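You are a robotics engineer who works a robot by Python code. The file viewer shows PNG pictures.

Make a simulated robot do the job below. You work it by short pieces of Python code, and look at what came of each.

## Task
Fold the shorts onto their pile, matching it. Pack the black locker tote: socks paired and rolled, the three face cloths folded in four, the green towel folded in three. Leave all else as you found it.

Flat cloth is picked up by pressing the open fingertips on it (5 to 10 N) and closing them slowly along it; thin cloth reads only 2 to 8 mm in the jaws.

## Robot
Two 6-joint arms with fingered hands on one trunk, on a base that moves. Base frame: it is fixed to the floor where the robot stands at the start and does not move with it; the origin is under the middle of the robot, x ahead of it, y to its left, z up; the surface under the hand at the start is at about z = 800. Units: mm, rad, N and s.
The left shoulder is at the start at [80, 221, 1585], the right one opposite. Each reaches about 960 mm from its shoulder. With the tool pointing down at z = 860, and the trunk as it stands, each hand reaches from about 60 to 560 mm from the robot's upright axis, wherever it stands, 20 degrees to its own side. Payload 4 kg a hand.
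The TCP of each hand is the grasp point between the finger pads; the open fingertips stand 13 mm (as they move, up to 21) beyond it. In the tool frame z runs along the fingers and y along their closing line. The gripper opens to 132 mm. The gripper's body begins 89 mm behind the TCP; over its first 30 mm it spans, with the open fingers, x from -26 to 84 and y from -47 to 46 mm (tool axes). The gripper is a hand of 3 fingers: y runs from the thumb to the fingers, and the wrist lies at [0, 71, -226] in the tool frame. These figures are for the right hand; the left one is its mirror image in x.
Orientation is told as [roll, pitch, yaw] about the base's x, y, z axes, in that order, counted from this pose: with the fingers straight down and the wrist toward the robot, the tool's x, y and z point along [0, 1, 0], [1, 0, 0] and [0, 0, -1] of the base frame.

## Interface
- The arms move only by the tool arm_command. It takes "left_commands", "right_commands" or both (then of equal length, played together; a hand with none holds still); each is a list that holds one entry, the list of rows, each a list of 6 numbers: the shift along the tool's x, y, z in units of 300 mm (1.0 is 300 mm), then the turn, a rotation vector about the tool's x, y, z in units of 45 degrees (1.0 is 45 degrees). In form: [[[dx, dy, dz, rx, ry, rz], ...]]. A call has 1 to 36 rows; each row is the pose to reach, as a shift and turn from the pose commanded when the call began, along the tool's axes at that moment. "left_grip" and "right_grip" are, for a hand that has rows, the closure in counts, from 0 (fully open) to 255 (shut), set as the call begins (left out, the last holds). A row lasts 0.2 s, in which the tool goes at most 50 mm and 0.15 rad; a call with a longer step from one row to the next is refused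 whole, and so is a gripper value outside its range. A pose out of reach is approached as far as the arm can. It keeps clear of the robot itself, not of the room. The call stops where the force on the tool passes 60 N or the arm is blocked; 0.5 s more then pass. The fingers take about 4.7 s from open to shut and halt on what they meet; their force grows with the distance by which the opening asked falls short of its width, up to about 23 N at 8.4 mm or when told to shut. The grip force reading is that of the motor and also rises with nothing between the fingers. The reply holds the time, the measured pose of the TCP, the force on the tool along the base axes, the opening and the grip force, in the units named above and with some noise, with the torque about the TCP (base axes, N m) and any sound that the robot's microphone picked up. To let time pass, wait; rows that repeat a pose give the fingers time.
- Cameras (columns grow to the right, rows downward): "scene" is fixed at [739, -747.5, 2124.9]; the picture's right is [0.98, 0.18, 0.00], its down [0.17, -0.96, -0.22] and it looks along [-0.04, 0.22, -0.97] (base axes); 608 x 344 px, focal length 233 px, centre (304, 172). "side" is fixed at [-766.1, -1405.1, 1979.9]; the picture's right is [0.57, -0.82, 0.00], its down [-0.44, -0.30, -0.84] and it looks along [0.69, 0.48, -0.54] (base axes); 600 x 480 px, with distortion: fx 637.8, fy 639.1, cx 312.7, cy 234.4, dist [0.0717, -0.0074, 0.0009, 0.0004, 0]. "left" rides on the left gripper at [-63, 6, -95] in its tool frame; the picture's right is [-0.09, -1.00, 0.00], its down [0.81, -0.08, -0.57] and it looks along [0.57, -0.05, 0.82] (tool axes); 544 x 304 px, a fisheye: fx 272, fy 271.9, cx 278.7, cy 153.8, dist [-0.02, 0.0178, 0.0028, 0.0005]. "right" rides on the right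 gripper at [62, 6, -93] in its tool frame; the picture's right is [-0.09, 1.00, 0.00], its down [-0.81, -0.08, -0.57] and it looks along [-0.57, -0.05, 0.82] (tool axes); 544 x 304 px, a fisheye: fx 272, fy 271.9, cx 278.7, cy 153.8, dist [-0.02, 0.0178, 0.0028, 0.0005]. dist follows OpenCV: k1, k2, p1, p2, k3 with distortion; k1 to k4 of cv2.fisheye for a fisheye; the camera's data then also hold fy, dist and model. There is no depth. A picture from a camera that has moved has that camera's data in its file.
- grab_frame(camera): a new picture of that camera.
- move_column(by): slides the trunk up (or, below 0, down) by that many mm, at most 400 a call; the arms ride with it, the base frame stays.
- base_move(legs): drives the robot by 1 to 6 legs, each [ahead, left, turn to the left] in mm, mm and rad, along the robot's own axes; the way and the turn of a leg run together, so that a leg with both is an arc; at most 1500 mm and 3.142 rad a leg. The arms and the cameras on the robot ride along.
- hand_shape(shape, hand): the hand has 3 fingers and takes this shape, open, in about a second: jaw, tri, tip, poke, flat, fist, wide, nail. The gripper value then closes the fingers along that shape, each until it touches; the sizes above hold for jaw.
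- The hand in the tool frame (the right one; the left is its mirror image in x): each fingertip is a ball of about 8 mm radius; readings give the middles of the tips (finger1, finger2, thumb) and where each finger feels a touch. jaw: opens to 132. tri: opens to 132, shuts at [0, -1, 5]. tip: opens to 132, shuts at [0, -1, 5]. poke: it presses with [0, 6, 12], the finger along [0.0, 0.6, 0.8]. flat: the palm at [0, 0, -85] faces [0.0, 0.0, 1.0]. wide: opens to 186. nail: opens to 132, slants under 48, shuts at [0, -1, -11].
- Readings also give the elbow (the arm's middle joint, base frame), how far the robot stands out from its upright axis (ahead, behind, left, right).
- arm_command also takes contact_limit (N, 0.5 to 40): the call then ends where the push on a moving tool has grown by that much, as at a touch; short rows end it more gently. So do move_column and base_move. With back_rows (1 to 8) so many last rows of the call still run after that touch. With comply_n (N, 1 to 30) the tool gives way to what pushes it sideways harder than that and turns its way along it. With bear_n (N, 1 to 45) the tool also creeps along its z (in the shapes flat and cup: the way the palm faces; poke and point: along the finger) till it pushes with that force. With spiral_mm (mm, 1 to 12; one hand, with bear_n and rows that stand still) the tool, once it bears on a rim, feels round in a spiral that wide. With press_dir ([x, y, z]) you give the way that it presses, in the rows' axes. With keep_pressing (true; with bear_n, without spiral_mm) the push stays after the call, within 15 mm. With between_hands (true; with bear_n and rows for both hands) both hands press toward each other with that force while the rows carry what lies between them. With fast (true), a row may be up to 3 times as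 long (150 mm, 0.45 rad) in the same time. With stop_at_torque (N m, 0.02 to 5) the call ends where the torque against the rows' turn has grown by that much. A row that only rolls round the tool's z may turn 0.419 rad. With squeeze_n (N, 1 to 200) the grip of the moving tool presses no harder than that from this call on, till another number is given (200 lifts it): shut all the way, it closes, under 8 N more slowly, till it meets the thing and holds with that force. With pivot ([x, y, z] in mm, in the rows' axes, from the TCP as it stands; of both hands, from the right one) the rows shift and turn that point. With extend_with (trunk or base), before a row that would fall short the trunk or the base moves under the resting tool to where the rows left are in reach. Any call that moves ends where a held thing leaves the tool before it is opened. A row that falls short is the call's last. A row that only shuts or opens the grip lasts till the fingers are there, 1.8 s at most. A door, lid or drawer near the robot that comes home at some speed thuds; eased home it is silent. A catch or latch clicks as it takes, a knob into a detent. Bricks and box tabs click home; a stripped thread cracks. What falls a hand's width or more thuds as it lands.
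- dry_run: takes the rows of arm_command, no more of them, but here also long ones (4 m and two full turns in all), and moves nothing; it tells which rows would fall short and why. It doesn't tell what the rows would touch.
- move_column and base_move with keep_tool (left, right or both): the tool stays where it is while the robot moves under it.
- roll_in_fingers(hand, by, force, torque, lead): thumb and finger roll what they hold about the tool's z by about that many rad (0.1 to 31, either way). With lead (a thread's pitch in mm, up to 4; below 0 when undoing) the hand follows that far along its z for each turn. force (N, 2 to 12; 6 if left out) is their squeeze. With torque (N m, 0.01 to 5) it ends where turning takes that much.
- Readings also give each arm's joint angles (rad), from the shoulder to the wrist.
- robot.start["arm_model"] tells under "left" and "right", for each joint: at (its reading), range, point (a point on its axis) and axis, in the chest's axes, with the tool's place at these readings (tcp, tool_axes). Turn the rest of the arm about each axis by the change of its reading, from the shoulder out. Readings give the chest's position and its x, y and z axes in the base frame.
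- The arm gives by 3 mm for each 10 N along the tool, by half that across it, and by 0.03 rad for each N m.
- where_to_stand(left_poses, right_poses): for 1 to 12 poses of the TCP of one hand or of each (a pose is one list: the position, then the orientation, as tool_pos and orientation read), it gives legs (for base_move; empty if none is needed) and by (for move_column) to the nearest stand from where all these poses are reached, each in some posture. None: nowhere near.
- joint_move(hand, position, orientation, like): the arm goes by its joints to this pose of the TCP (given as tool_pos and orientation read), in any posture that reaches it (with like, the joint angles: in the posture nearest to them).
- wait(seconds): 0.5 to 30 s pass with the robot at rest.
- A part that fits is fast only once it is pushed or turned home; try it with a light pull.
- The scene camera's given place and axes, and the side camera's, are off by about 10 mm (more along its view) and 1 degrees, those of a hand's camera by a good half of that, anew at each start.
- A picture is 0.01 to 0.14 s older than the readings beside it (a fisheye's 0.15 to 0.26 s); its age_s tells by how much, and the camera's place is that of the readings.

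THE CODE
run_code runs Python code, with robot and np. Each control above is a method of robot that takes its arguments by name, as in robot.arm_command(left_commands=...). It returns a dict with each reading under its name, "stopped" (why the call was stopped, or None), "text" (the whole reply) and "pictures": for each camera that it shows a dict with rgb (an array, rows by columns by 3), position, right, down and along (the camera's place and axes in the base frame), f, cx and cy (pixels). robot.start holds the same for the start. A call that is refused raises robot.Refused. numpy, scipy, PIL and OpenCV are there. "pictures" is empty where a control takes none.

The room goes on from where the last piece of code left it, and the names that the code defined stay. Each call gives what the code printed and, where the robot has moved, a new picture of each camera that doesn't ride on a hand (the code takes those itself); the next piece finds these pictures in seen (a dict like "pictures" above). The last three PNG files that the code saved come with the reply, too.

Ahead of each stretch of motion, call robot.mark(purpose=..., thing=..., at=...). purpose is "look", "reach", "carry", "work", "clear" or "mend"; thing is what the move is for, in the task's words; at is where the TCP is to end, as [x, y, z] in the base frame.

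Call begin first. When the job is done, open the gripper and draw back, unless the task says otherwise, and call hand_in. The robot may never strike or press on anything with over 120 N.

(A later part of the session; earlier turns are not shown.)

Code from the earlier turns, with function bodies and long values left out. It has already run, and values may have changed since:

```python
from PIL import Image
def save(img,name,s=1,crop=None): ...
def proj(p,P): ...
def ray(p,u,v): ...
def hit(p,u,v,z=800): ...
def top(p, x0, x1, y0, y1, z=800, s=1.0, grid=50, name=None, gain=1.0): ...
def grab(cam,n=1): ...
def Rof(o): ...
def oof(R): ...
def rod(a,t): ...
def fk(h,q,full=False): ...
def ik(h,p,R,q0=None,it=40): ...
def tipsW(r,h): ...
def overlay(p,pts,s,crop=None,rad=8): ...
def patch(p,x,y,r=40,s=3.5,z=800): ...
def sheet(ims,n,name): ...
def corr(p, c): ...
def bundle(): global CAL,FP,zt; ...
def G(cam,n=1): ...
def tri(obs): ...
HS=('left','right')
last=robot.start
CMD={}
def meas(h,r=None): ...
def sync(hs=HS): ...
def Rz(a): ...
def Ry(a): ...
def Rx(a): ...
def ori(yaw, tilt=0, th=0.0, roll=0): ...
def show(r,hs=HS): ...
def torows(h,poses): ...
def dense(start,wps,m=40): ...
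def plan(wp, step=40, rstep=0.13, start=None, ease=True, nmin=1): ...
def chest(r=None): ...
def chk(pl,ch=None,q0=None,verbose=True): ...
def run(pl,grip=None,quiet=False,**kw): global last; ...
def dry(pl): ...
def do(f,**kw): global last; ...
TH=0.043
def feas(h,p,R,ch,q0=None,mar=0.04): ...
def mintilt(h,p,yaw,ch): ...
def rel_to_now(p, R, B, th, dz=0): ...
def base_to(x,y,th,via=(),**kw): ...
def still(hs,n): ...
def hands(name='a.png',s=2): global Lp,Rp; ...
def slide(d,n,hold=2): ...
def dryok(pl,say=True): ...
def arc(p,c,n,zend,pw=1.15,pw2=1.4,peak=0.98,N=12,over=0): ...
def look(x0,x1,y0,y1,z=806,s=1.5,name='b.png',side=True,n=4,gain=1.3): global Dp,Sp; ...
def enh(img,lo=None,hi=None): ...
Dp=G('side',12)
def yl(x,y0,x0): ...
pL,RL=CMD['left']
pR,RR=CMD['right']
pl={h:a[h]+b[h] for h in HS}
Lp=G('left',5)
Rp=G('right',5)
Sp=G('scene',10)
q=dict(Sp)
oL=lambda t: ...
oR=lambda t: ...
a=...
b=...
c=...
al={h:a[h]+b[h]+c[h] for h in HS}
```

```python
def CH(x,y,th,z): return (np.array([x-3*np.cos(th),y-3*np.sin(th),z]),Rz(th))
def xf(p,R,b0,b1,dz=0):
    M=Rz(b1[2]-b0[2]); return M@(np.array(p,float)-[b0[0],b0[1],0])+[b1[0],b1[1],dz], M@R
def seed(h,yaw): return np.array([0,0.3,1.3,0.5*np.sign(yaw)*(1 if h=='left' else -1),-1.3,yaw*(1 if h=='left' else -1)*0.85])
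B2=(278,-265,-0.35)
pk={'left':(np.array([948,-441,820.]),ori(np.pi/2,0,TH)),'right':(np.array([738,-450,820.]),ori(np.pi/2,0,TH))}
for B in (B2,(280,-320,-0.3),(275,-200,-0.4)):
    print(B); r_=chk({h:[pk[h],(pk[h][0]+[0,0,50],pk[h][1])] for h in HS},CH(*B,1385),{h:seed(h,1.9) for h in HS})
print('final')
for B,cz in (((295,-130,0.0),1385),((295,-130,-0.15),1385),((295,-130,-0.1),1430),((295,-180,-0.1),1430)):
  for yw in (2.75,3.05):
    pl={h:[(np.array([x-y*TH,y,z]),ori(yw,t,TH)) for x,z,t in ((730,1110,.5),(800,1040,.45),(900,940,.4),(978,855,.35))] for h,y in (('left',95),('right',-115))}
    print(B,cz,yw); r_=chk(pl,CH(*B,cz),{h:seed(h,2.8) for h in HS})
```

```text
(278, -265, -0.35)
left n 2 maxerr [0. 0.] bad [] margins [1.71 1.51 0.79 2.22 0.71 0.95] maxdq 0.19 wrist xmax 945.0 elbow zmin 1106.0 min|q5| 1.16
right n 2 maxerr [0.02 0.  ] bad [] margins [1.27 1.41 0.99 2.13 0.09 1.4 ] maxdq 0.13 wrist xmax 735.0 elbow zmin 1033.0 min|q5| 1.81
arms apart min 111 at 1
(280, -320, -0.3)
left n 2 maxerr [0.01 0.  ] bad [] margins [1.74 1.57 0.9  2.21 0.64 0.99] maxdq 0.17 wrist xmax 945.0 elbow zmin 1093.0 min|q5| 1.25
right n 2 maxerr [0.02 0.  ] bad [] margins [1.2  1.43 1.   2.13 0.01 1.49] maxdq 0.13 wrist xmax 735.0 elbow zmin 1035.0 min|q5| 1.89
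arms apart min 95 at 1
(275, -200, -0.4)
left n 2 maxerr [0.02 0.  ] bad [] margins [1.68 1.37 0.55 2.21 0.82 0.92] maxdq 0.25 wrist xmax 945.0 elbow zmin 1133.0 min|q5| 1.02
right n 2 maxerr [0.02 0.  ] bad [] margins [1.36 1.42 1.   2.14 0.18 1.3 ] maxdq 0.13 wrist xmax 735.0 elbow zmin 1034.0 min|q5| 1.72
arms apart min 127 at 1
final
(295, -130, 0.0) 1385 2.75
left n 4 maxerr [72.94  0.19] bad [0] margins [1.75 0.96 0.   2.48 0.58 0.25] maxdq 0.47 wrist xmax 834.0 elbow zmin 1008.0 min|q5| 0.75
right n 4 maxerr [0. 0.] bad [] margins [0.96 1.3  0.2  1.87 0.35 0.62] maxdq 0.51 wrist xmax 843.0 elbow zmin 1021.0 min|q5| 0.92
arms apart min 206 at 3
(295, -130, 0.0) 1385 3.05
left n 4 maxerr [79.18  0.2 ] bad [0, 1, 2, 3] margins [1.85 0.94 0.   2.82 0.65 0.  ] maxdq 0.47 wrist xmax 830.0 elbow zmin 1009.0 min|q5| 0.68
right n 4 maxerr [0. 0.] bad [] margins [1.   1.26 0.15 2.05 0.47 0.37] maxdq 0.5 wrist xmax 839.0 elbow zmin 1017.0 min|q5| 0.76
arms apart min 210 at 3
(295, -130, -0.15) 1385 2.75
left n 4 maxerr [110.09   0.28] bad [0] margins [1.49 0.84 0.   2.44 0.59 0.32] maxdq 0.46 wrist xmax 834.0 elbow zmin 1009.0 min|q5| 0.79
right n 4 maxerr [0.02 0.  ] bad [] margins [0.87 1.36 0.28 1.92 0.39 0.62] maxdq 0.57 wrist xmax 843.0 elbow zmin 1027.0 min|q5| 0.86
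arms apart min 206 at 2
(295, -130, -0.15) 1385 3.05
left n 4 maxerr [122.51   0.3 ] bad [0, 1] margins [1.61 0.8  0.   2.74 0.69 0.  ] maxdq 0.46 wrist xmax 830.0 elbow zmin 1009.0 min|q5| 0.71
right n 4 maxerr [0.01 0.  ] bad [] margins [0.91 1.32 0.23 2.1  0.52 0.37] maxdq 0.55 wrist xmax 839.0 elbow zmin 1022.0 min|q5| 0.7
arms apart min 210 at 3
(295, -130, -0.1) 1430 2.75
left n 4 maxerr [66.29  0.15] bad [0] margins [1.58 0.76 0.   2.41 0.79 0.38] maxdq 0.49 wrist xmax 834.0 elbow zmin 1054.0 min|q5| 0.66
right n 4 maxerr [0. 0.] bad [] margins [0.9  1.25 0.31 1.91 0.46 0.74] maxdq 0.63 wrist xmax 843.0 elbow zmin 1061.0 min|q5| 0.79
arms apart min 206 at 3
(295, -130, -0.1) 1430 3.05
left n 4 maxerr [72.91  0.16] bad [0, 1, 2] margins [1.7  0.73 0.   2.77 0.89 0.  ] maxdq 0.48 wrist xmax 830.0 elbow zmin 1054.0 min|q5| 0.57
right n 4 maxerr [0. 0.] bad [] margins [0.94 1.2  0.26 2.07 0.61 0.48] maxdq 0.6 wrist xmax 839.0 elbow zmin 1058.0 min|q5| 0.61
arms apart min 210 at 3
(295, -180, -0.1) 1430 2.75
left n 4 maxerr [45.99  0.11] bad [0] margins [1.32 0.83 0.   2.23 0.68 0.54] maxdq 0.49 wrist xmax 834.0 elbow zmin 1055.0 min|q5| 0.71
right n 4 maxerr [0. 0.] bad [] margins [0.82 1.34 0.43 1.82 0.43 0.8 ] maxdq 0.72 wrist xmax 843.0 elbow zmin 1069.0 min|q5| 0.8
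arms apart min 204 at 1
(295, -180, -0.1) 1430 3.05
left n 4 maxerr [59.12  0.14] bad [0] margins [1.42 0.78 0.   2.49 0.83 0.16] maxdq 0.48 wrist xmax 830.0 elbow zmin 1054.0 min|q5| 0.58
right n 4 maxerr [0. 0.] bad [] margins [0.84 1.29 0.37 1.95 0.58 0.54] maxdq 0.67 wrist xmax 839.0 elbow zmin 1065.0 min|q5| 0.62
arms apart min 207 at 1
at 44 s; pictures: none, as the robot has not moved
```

```python
B2=(270,-200,-0.4); b0=last['robot x, y, heading']
hv={'left':(np.array([948,-441,885.]),ori(np.pi/2,0,TH)),'right':(np.array([738,-450,885.]),ori(np.pi/2+0.05,0,TH))}
tg={h:xf(*hv[h],B2,b0) for h in HS}; print({h:tg[h][0].round() for h in HS})
for f in (0.25,.5,.75):
    b=np.array(b0)*(1-f)+np.array(B2)*f; print({h:xf(*hv[h],B2,b)[0].round() for h in HS})
pl=plan({'left':[((CMD['left'][0]+tg['left'][0])/2+[0,0,10],tg['left'][1]),tg['left']],'right':[(np.array([900,-500,895]),ori(np.pi/2+.3,.15,TH)),tg['right']]},step=40); chk(pl); print(dryok(pl))
```

```text
{'left': array([ 991., -345.,  885.]), 'right': array([ 805., -442.,  885.])}
{'left': array([ 993., -370.,  885.]), 'right': array([ 797., -446.,  885.])}
{'left': array([ 987., -395.,  885.]), 'right': array([ 783., -449.,  885.])}
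{'left': array([ 971., -419.,  885.]), 'right': array([ 764., -451.,  885.])}
left n 8 maxerr [0. 0.] bad [] margins [1.67 1.43 0.85 2.22 0.66 0.88] maxdq 0.07 wrist xmax 958.0 elbow zmin 1074.0 min|q5| 1.22
right n 8 maxerr [0.01 0.  ] bad [] margins [1.36 1.43 0.95 2.11 0.18 1.22] maxdq 0.18 wrist xmax 929.0 elbow zmin 1036.0 min|q5| 1.45
arms apart min 130 at 7
True
at 44 s; pictures: scene, side
```

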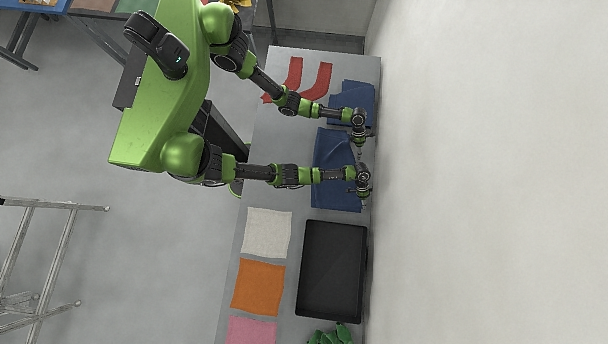

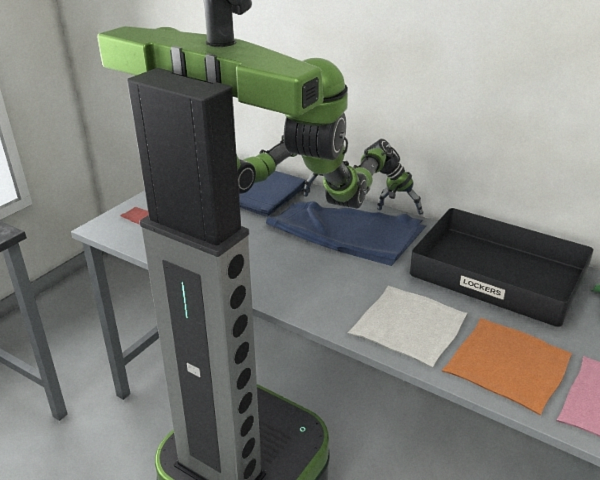

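```python
hv0={h:(hv[h][0]-[60,0,0],hv[h][1]) for h in HS}
tg={h:xf(*hv0[h],B2,b0) for h in HS}
pl=plan({'left':[((CMD['left'][0]+tg['left'][0])/2+[-5,8,12],tg['left'][1]),tg['left']],'right':[(np.array([860,-505,895]),ori(np.pi/2+.3,.15,TH)),tg['right']]},step=40); chk(pl)
if dryok(pl):
    robot.mark(purpose='reach',thing='shorts',at=[948,-441,820])
    run(pl,grip={'left':135,'right':135})
    base_to(*B2)
    hands(); look(600,1100,-750,-120)
    Image.fromarray(np.hstack([top(Lp,650,1080,-680,-150,z=810,s=1.7,gain=1.5),top(Rp,650,1080,-680,-150,z=810,s=1.7,gain=1.5)])).save('c.png')
```

```text
left n 8 maxerr [0. 0.] bad [] margins [1.62 1.61 1.16 2.22 0.64 0.76] maxdq 0.08 wrist xmax 904.0 elbow zmin 1071.0 min|q5| 1.3
right n 8 maxerr [0.02 0.  ] bad [] margins [1.35 1.28 0.74 2.1  0.13 1.2 ] maxdq 0.21 wrist xmax 925.0 elbow zmin 1018.0 min|q5| 1.46
arms apart min 138 at 7
t 45.7 stopped None base [274.7, -413.9, 0.038] chest z 1385.3
  left [936.6, -370.8, 884.9] [-0.005, 0.0, 2.049] F [-0.2, 0.6, -0.1] w 61.8 gf 0.1 tips [[-11.4, 39.5, 6.3], [12.1, 39.4, 4.8], [0.2, -39.9, 4.2]]
  right [750.6, -467.5, 884.9] [0.004, -0.002, 2.101] F [0.6, -0.3, 0.2] w 62.0 gf 0.1 tips [[12.3, 39.2, 4.7], [-11.6, 39.1, 4.2], [-0.2, -40.2, 3.9]]
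   left joints allow a turn about the tool's z of [1.396, -0.524]
   right joints allow a turn about the tool's z of [0.175, -1.222]
t 47.8 stopped None base [268.7, -195.2, -0.4] chest z 1385.3
  left [886.4, -439.8, 885.0] [-0.005, 0.002, 1.613] F [-0.1, 0.0, -0.1] w 61.8 gf 0.0 tips [[-11.4, 39.5, 6.3], [12.1, 39.4, 4.8], [0.2, -39.9, 4.2]]
  right [677.2, -449.2, 885.1] [0.005, -0.002, 1.665] F [-0.2, 0.0, 0.1] w 62.0 gf 0.1 tips [[12.3, 39.2, 4.7], [-11.6, 39.1, 4.2], [-0.2, -40.2, 3.9]]
at 48 s; pictures: scene, side, a.png, b.png, c.png
```

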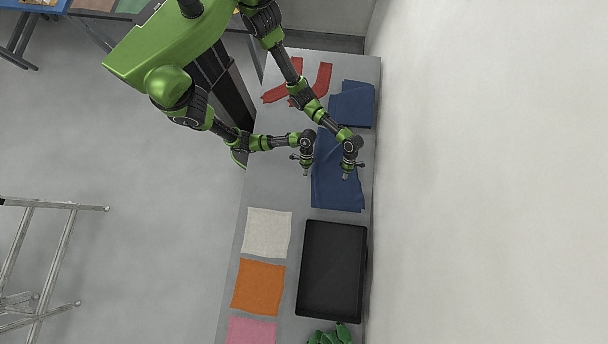

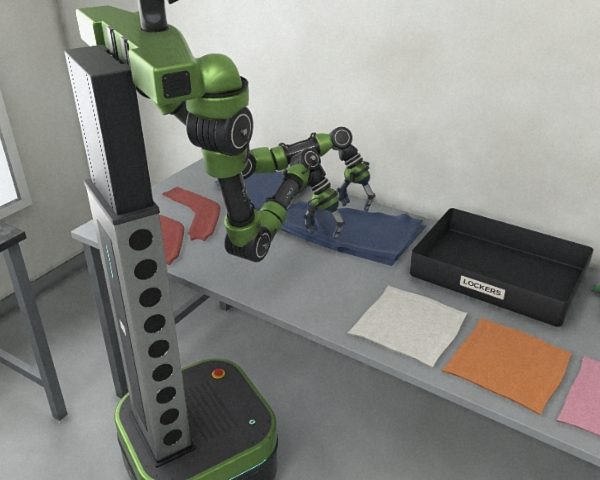

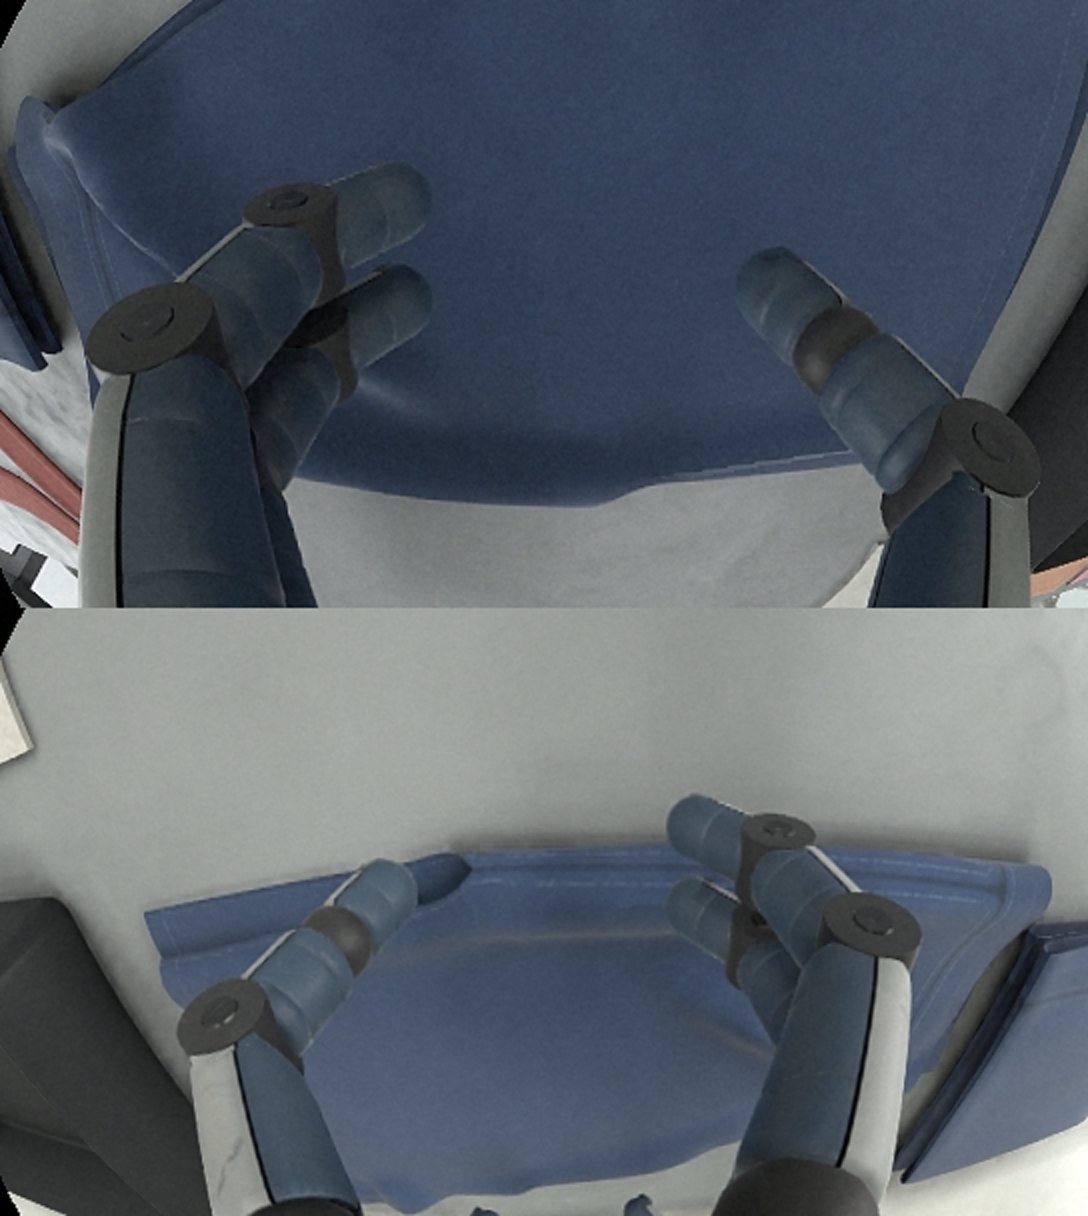

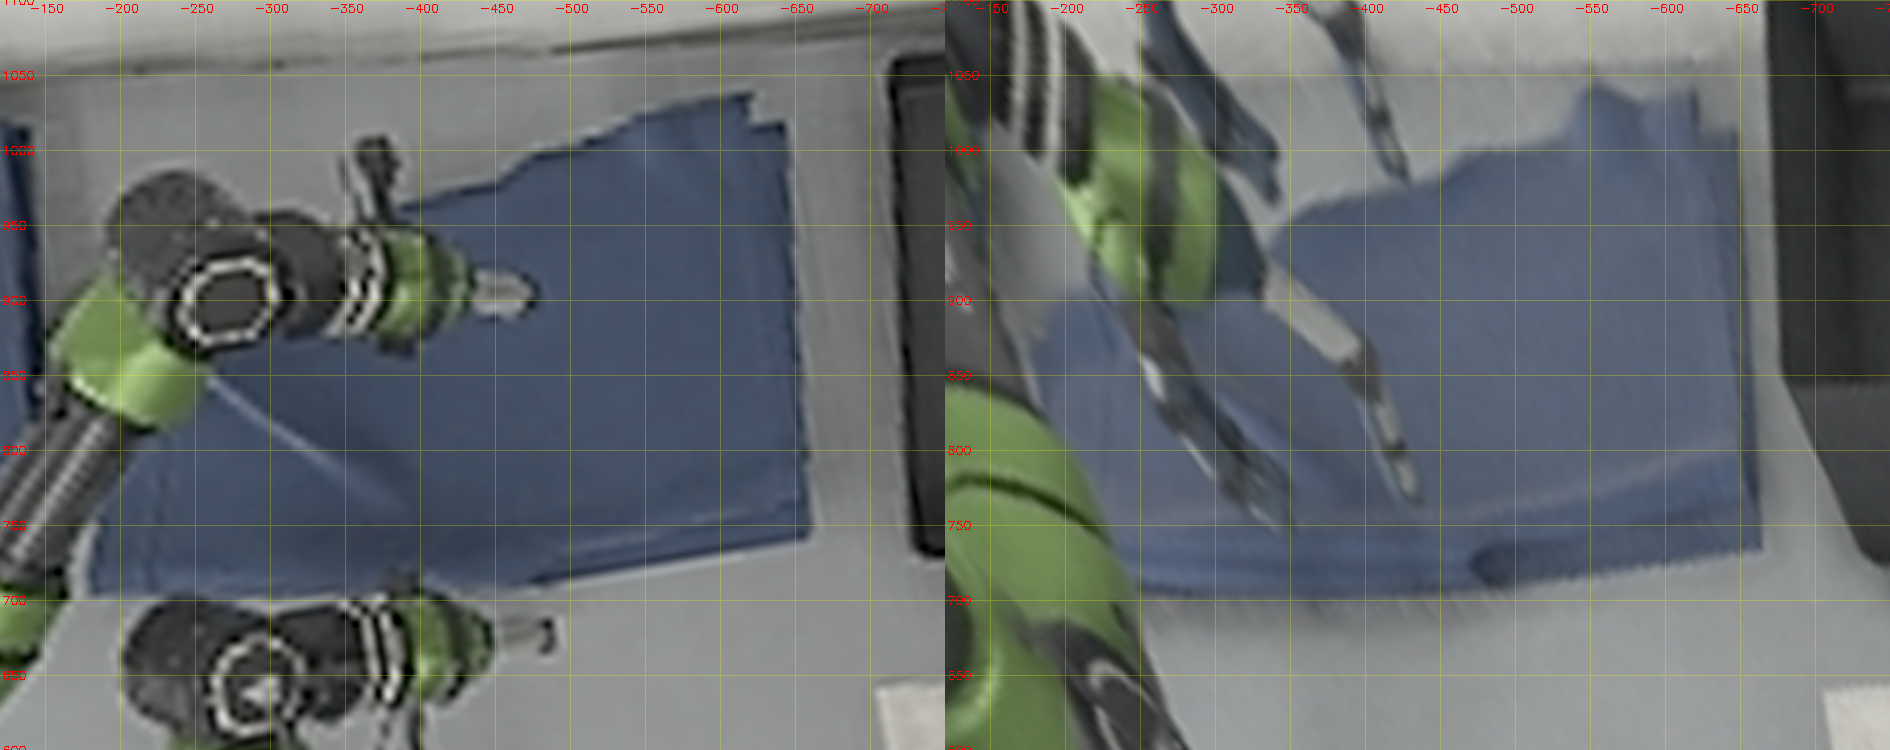

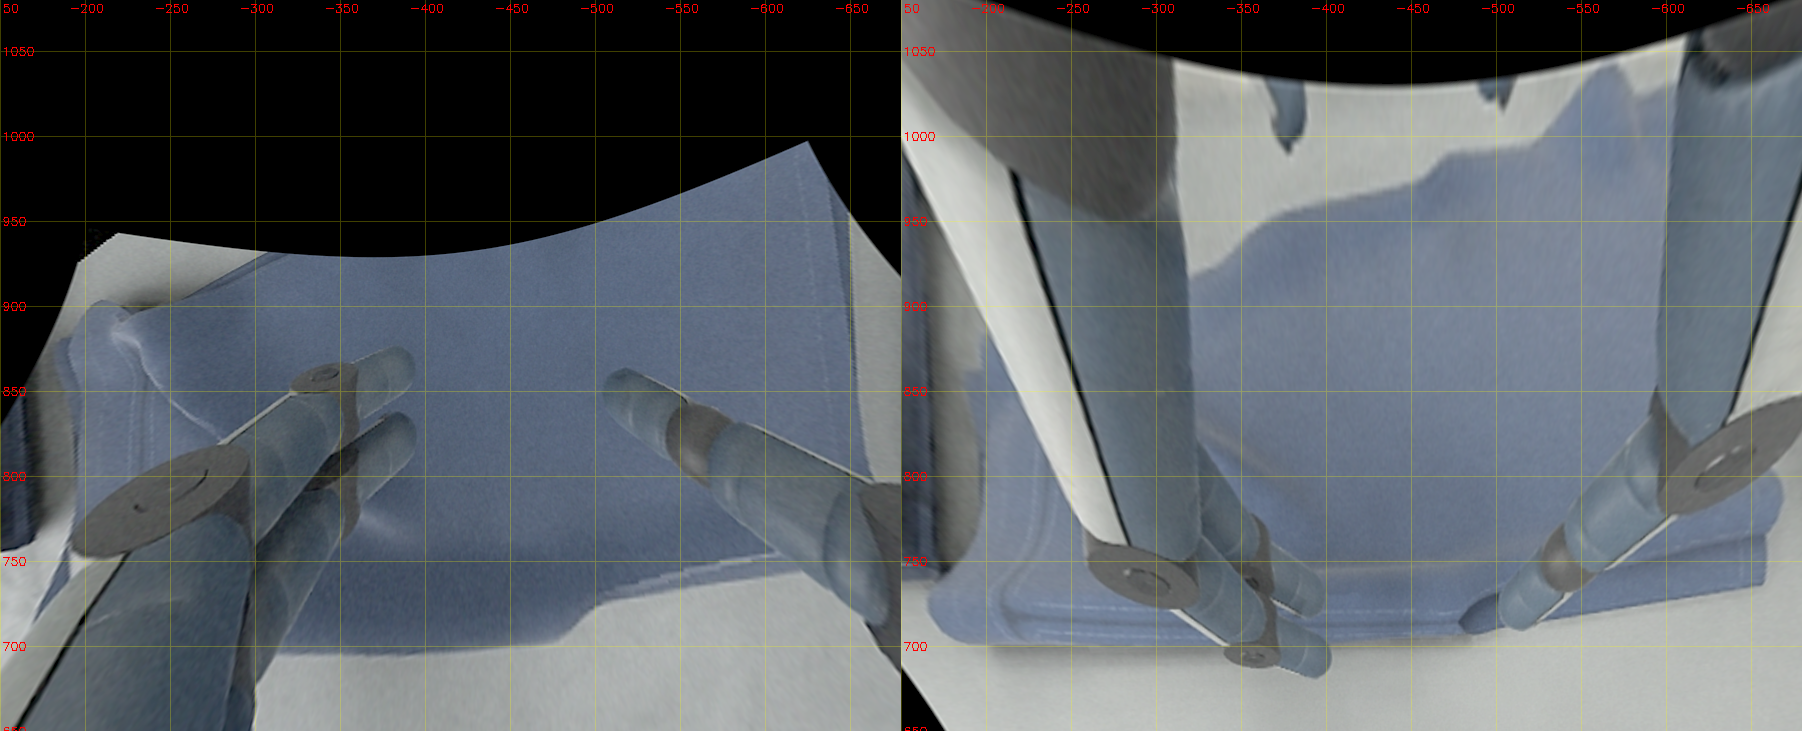

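```python
gL=np.array([944,-441,826.]); gR=np.array([744,-450,826.])
pl=plan({'left':[(gL+[-8,0,28],ori(np.pi/2,0,TH)),(gL,ori(np.pi/2,0,TH))],'right':[(gR+[-8,0,32],ori(np.pi/2,0,TH)),(gR,ori(np.pi/2,0,TH))]},step=22); chk(pl)
if dryok(pl):
    run(pl,quiet=True)
    run(still(HS,6),bear_n=9)
    run(still(HS,14),grip={'left':255,'right':255},bear_n=9)
    hands(); look(600,1100,-750,-120); save(enh(Dp['rgb'],20,200),'c.png',5,(230,130,450,290))
```

```text
left n 6 maxerr [0.02 0.  ] bad [] margins [1.62 1.39 0.59 2.22 0.73 0.79] maxdq 0.13 wrist xmax 941.0 elbow zmin 1091.0 min|q5| 1.04
right n 6 maxerr [0. 0.] bad [] margins [1.35 1.31 0.79 2.13 0.14 1.21] maxdq 0.09 wrist xmax 741.0 elbow zmin 1021.0 min|q5| 1.72
arms apart min 123 at 3
t 51.3 stopped None base [268.8, -195.2, -0.4] chest z 1385.5
  left [944.6, -442.2, 817.5] [-0.005, -0.004, 1.614] F [-0.1, 1.4, 9.3] w 62.2 gf 0.0 tips [[-11.7, 38.3, 5.5], [12.1, 39.4, 4.8], [0.2, -39.9, 4.2]]
  right [743.7, -450.8, 817.5] [-0.005, 0.0, 1.614] F [0.1, -0.7, 7.9] w 62.2 gf 0.2 tips [[12.3, 39.2, 4.7], [-11.6, 39.1, 4.2], [-0.2, -40.2, 3.9]]
   left_mean force [-0.18, 0.51, 4.59]
   right_mean force [0.23, -0.27, 3.03]
   left joints allow a turn about the tool's z of [0.175, -0.698]
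   right joints allow a turn about the tool's z of [0.524, -1.396]
t 57.5 stopped None base [268.7, -195.2, -0.4] chest z 1385.3
  left [944.6, -442.2, 817.1] [-0.004, 0.0, 1.613] F [-2.4, 1.8, 8.6] w 10.7 gf 23.1 tips [[-11.2, 10.0, 4.4], [11.8, 11.7, 3.8], [-0.5, -10.3, 2.7]]
  right [744.7, -450.7, 816.0] [-0.005, -0.002, 1.616] F [-0.4, 0.0, 9.8] w 13.3 gf 22.9 tips [[12.1, 19.9, 3.2], [-11.4, 16.8, 4.0], [0.3, -3.0, 2.1]]
   left_mean force [-1.94, 1.78, 8.49]
   right_mean force [0.52, -0.45, 8.33]
   left joints allow a turn about the tool's z of [0.175, -0.698]
   right joints allow a turn about the tool's z of [0.524, -1.396]
at 58 s; pictures: scene, side, a.png, b.png, c.png
```

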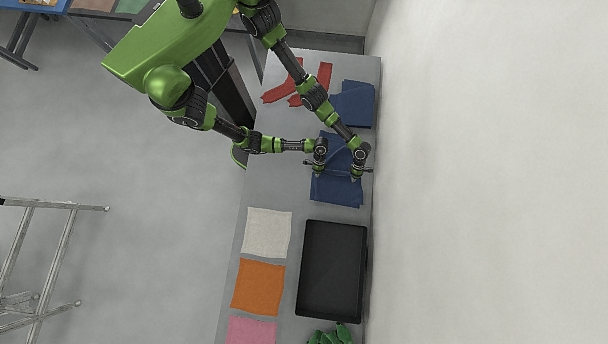

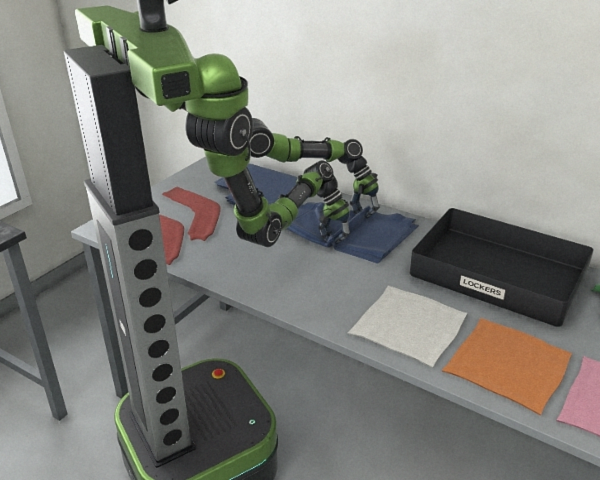

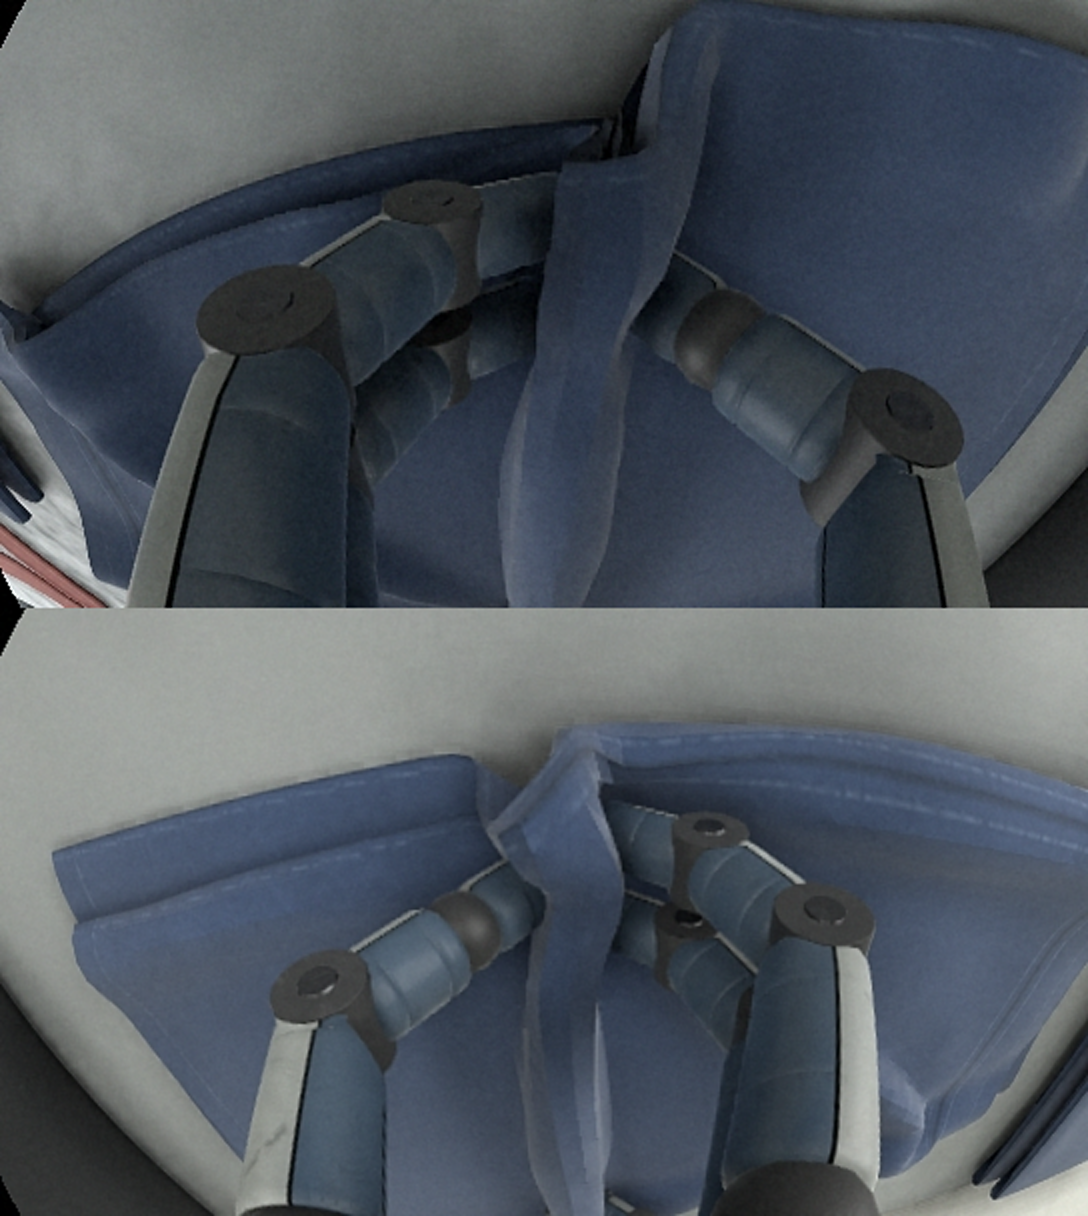

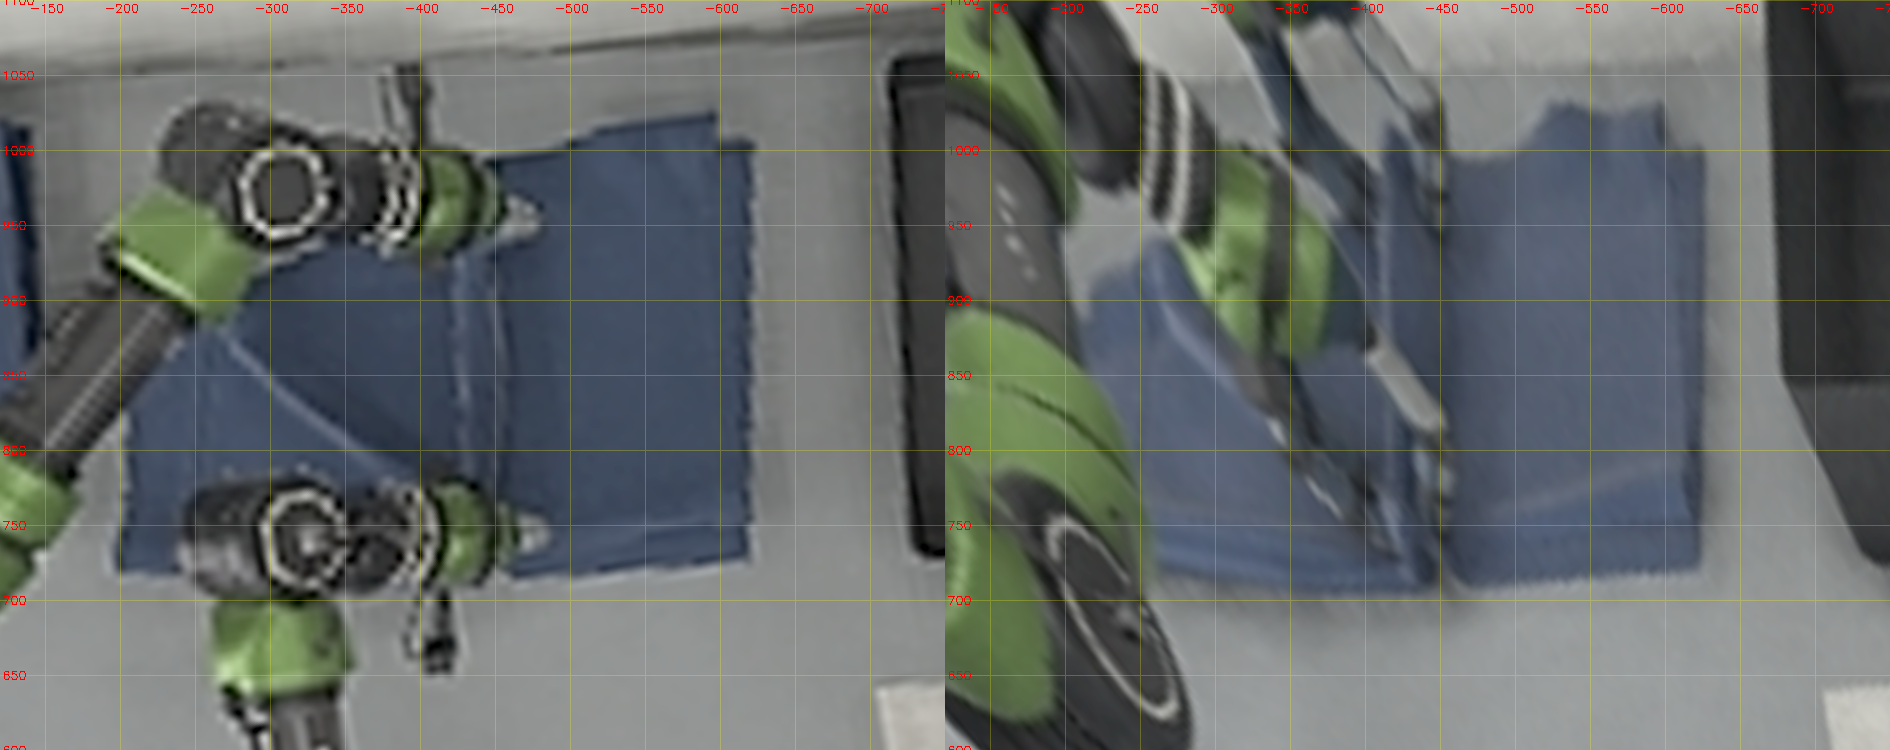

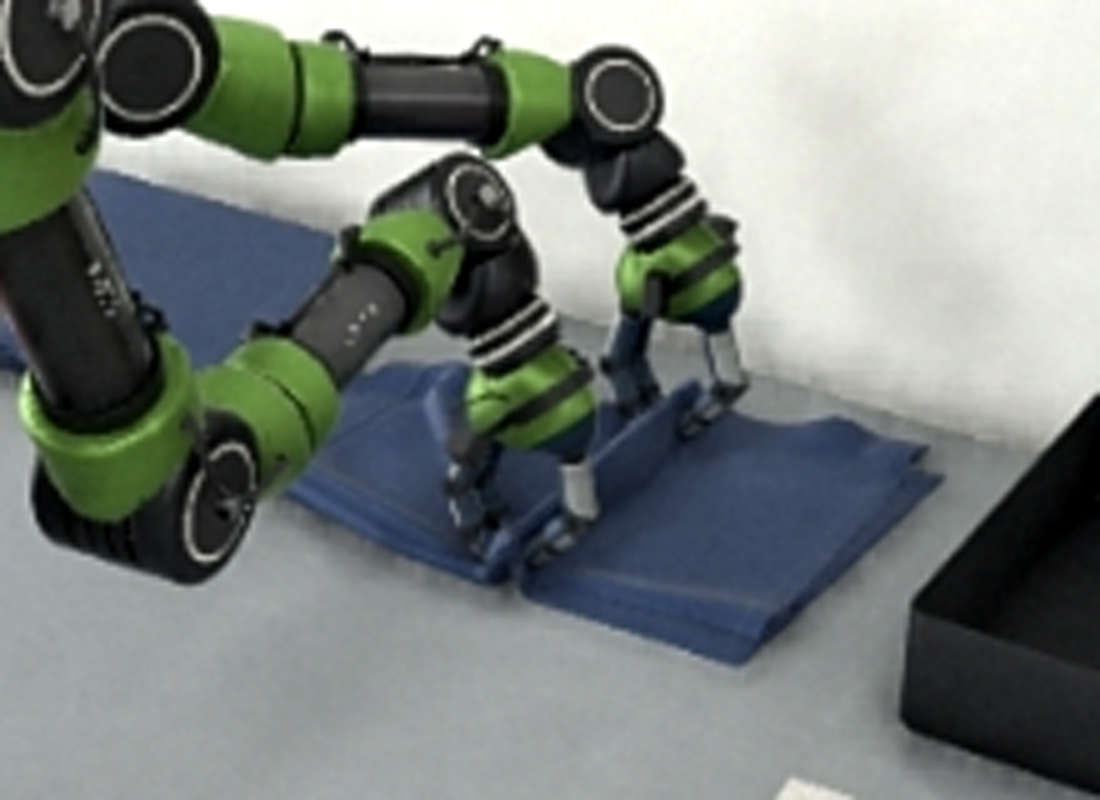

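```python
def pair(c,ang,d=100,yaw_lag=0,t=0):
    # both pinches on a line through c; ang 0: left hand far (+x), ang pi/2: left hand at +y
    u=Rz(ang+TH)[:,0]; c=np.array(c,float)
    return {'left':(c+u*d,ori(np.pi/2+ang-yaw_lag,t,TH)),'right':(c-u*d,ori(np.pi/2+ang-yaw_lag,t,TH))}
def wps(lst): return {h:[w[h] for w in lst] for h in HS}
cp,cR=chest(); s0={h:(meas(h)[0]+[0,0,100],CMD[h][1]) for h in HS}
pl=plan(wps([pair([842,-446,985],0.03,t=.1),pair([825,-440,1060],0.25,t=.12),pair([790,-420,1105],0.8,yaw_lag=.05,t=.05),pair([775,-390,1110],1.1,yaw_lag=.1)]),step=30,start=s0)
r_=chk(pl,(cp+[0,0,100],cR))
B3=(290,-130,-0.05); b0=last['robot x, y, heading']
e={h:xf(*pl[h][-1],b0,B3) for h in HS}; print({h:(e[h][0].round(),oof(e[h][1]).round(2)) for h in HS})
```

```text
left n 13 maxerr [19.6   0.22] bad [10, 11, 12] margins [1.63 1.4  0.51 2.24 0.39 0.  ] maxdq 0.21 wrist xmax 936.0 elbow zmin 1133.0 min|q5| 1.05
right n 13 maxerr [0.01 0.  ] bad [] margins [1.37 1.38 0.51 2.14 0.23 0.22] maxdq 0.14 wrist xmax 736.0 elbow zmin 1129.0 min|q5| 1.66
arms apart min 125 at 1
{'left': (array([ 840.,  -40., 1110.]), array([0.  , 0.  , 2.96])), 'right': (array([ 825., -239., 1110.]), array([0.  , 0.  , 2.96]))}
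at 58 s; pictures: none, as the robot has not moved
```

```python
B3=(290,-175,-0.1)
top_=pair([738,-12,1112],np.pi/2+0.015,yaw_lag=0.14,t=0.0)
pre={h:xf(*top_[h],B3,b0) for h in HS}; print({h:(pre[h][0].round(),oof(pre[h][1]).round(2)) for h in HS})
pl=plan(wps([pair([842,-446,985],0.03,t=.1),pair([828,-430,1060],0.2,t=.12),pair([795,-340,1108],0.7,yaw_lag=.05,t=.05),pre]),step=30,start=s0)
r_=chk(pl,(cp+[0,0,100],cR))
lay=[pair([x,-12+(x-738)*0.06,z],np.pi/2+0.015,yaw_lag=0.14,t=t) for x,z,t in((750,1072,0),(805,1030,.05),(860,985,.15),(925,920,.3),(975,860,.35))]
p2=plan(wps(lay),start=top_,step=25); r2=chk(p2,CH(*B3,1485),{h:r_[h]['Q'][-1] for h in HS})
```

```text
{'left': (array([ 769.,  -75., 1112.]), array([0.  , 0.  , 2.76])), 'right': (array([ 721., -269., 1112.]), array([0.  , 0.  , 2.76]))}
left n 19 maxerr [0.02 0.  ] bad [] margins [1.57 1.11 0.12 2.25 0.28 0.05] maxdq 0.22 wrist xmax 936.0 elbow zmin 1109.0 min|q5| 1.05
right n 19 maxerr [0. 0.] bad [] margins [1.04 1.39 0.54 2.14 0.19 0.46] maxdq 0.12 wrist xmax 736.0 elbow zmin 1131.0 min|q5| 1.72
arms apart min 126 at 1
left n 16 maxerr [0. 0.] bad [] margins [1.57 1.07 0.15 2.46 0.32 0.06] maxdq 0.11 wrist xmax 826.0 elbow zmin 1108.0 min|q5| 0.45
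right n 16 maxerr [11.19  0.04] bad [15] margins [1.04 1.4  0.32 1.59 0.3  0.47] maxdq 0.36 wrist xmax 832.0 elbow zmin 1139.0 min|q5| 0.5
arms apart min 199 at 14
at 58 s; pictures: none, as the robot has not moved
```

```python
robot.mark(purpose='carry',thing='shorts',at=[975,-100,860])
do(robot.move_column,by=100)
pl=plan(wps([pair([842,-446,985],0.03,t=.1),pair([828,-430,1060],0.2,t=.12),pair([795,-340,1108],0.7,yaw_lag=.05,t=.05),pre]),step=30)
print(dryok(pl))
hands(); look(600,1100,-750,-120); save(enh(Dp['rgb'],20,200),'c.png',5,(230,100,450,290))
```

```text
t 60.4 stopped None base [268.8, -195.2, -0.4] chest z 1485.3
  left [944.9, -442.3, 911.6] [-0.002, 0.0, 1.613] F [-2.4, 0.3, -1.4] w 10.4 gf 23.0 tips [[-11.2, 10.0, 4.4], [11.8, 11.7, 3.8], [-0.5, -10.3, 2.7]]
  right [744.2, -451.0, 911.5] [0.0, 0.0, 1.616] F [2.0, -0.5, -0.7] w 13.0 gf 23.0 tips [[12.1, 19.9, 3.2], [-11.4, 16.8, 4.0], [-0.4, -3.6, 0.8]]
True
at 60 s; pictures: scene, side, a.png, b.png, c.png
```

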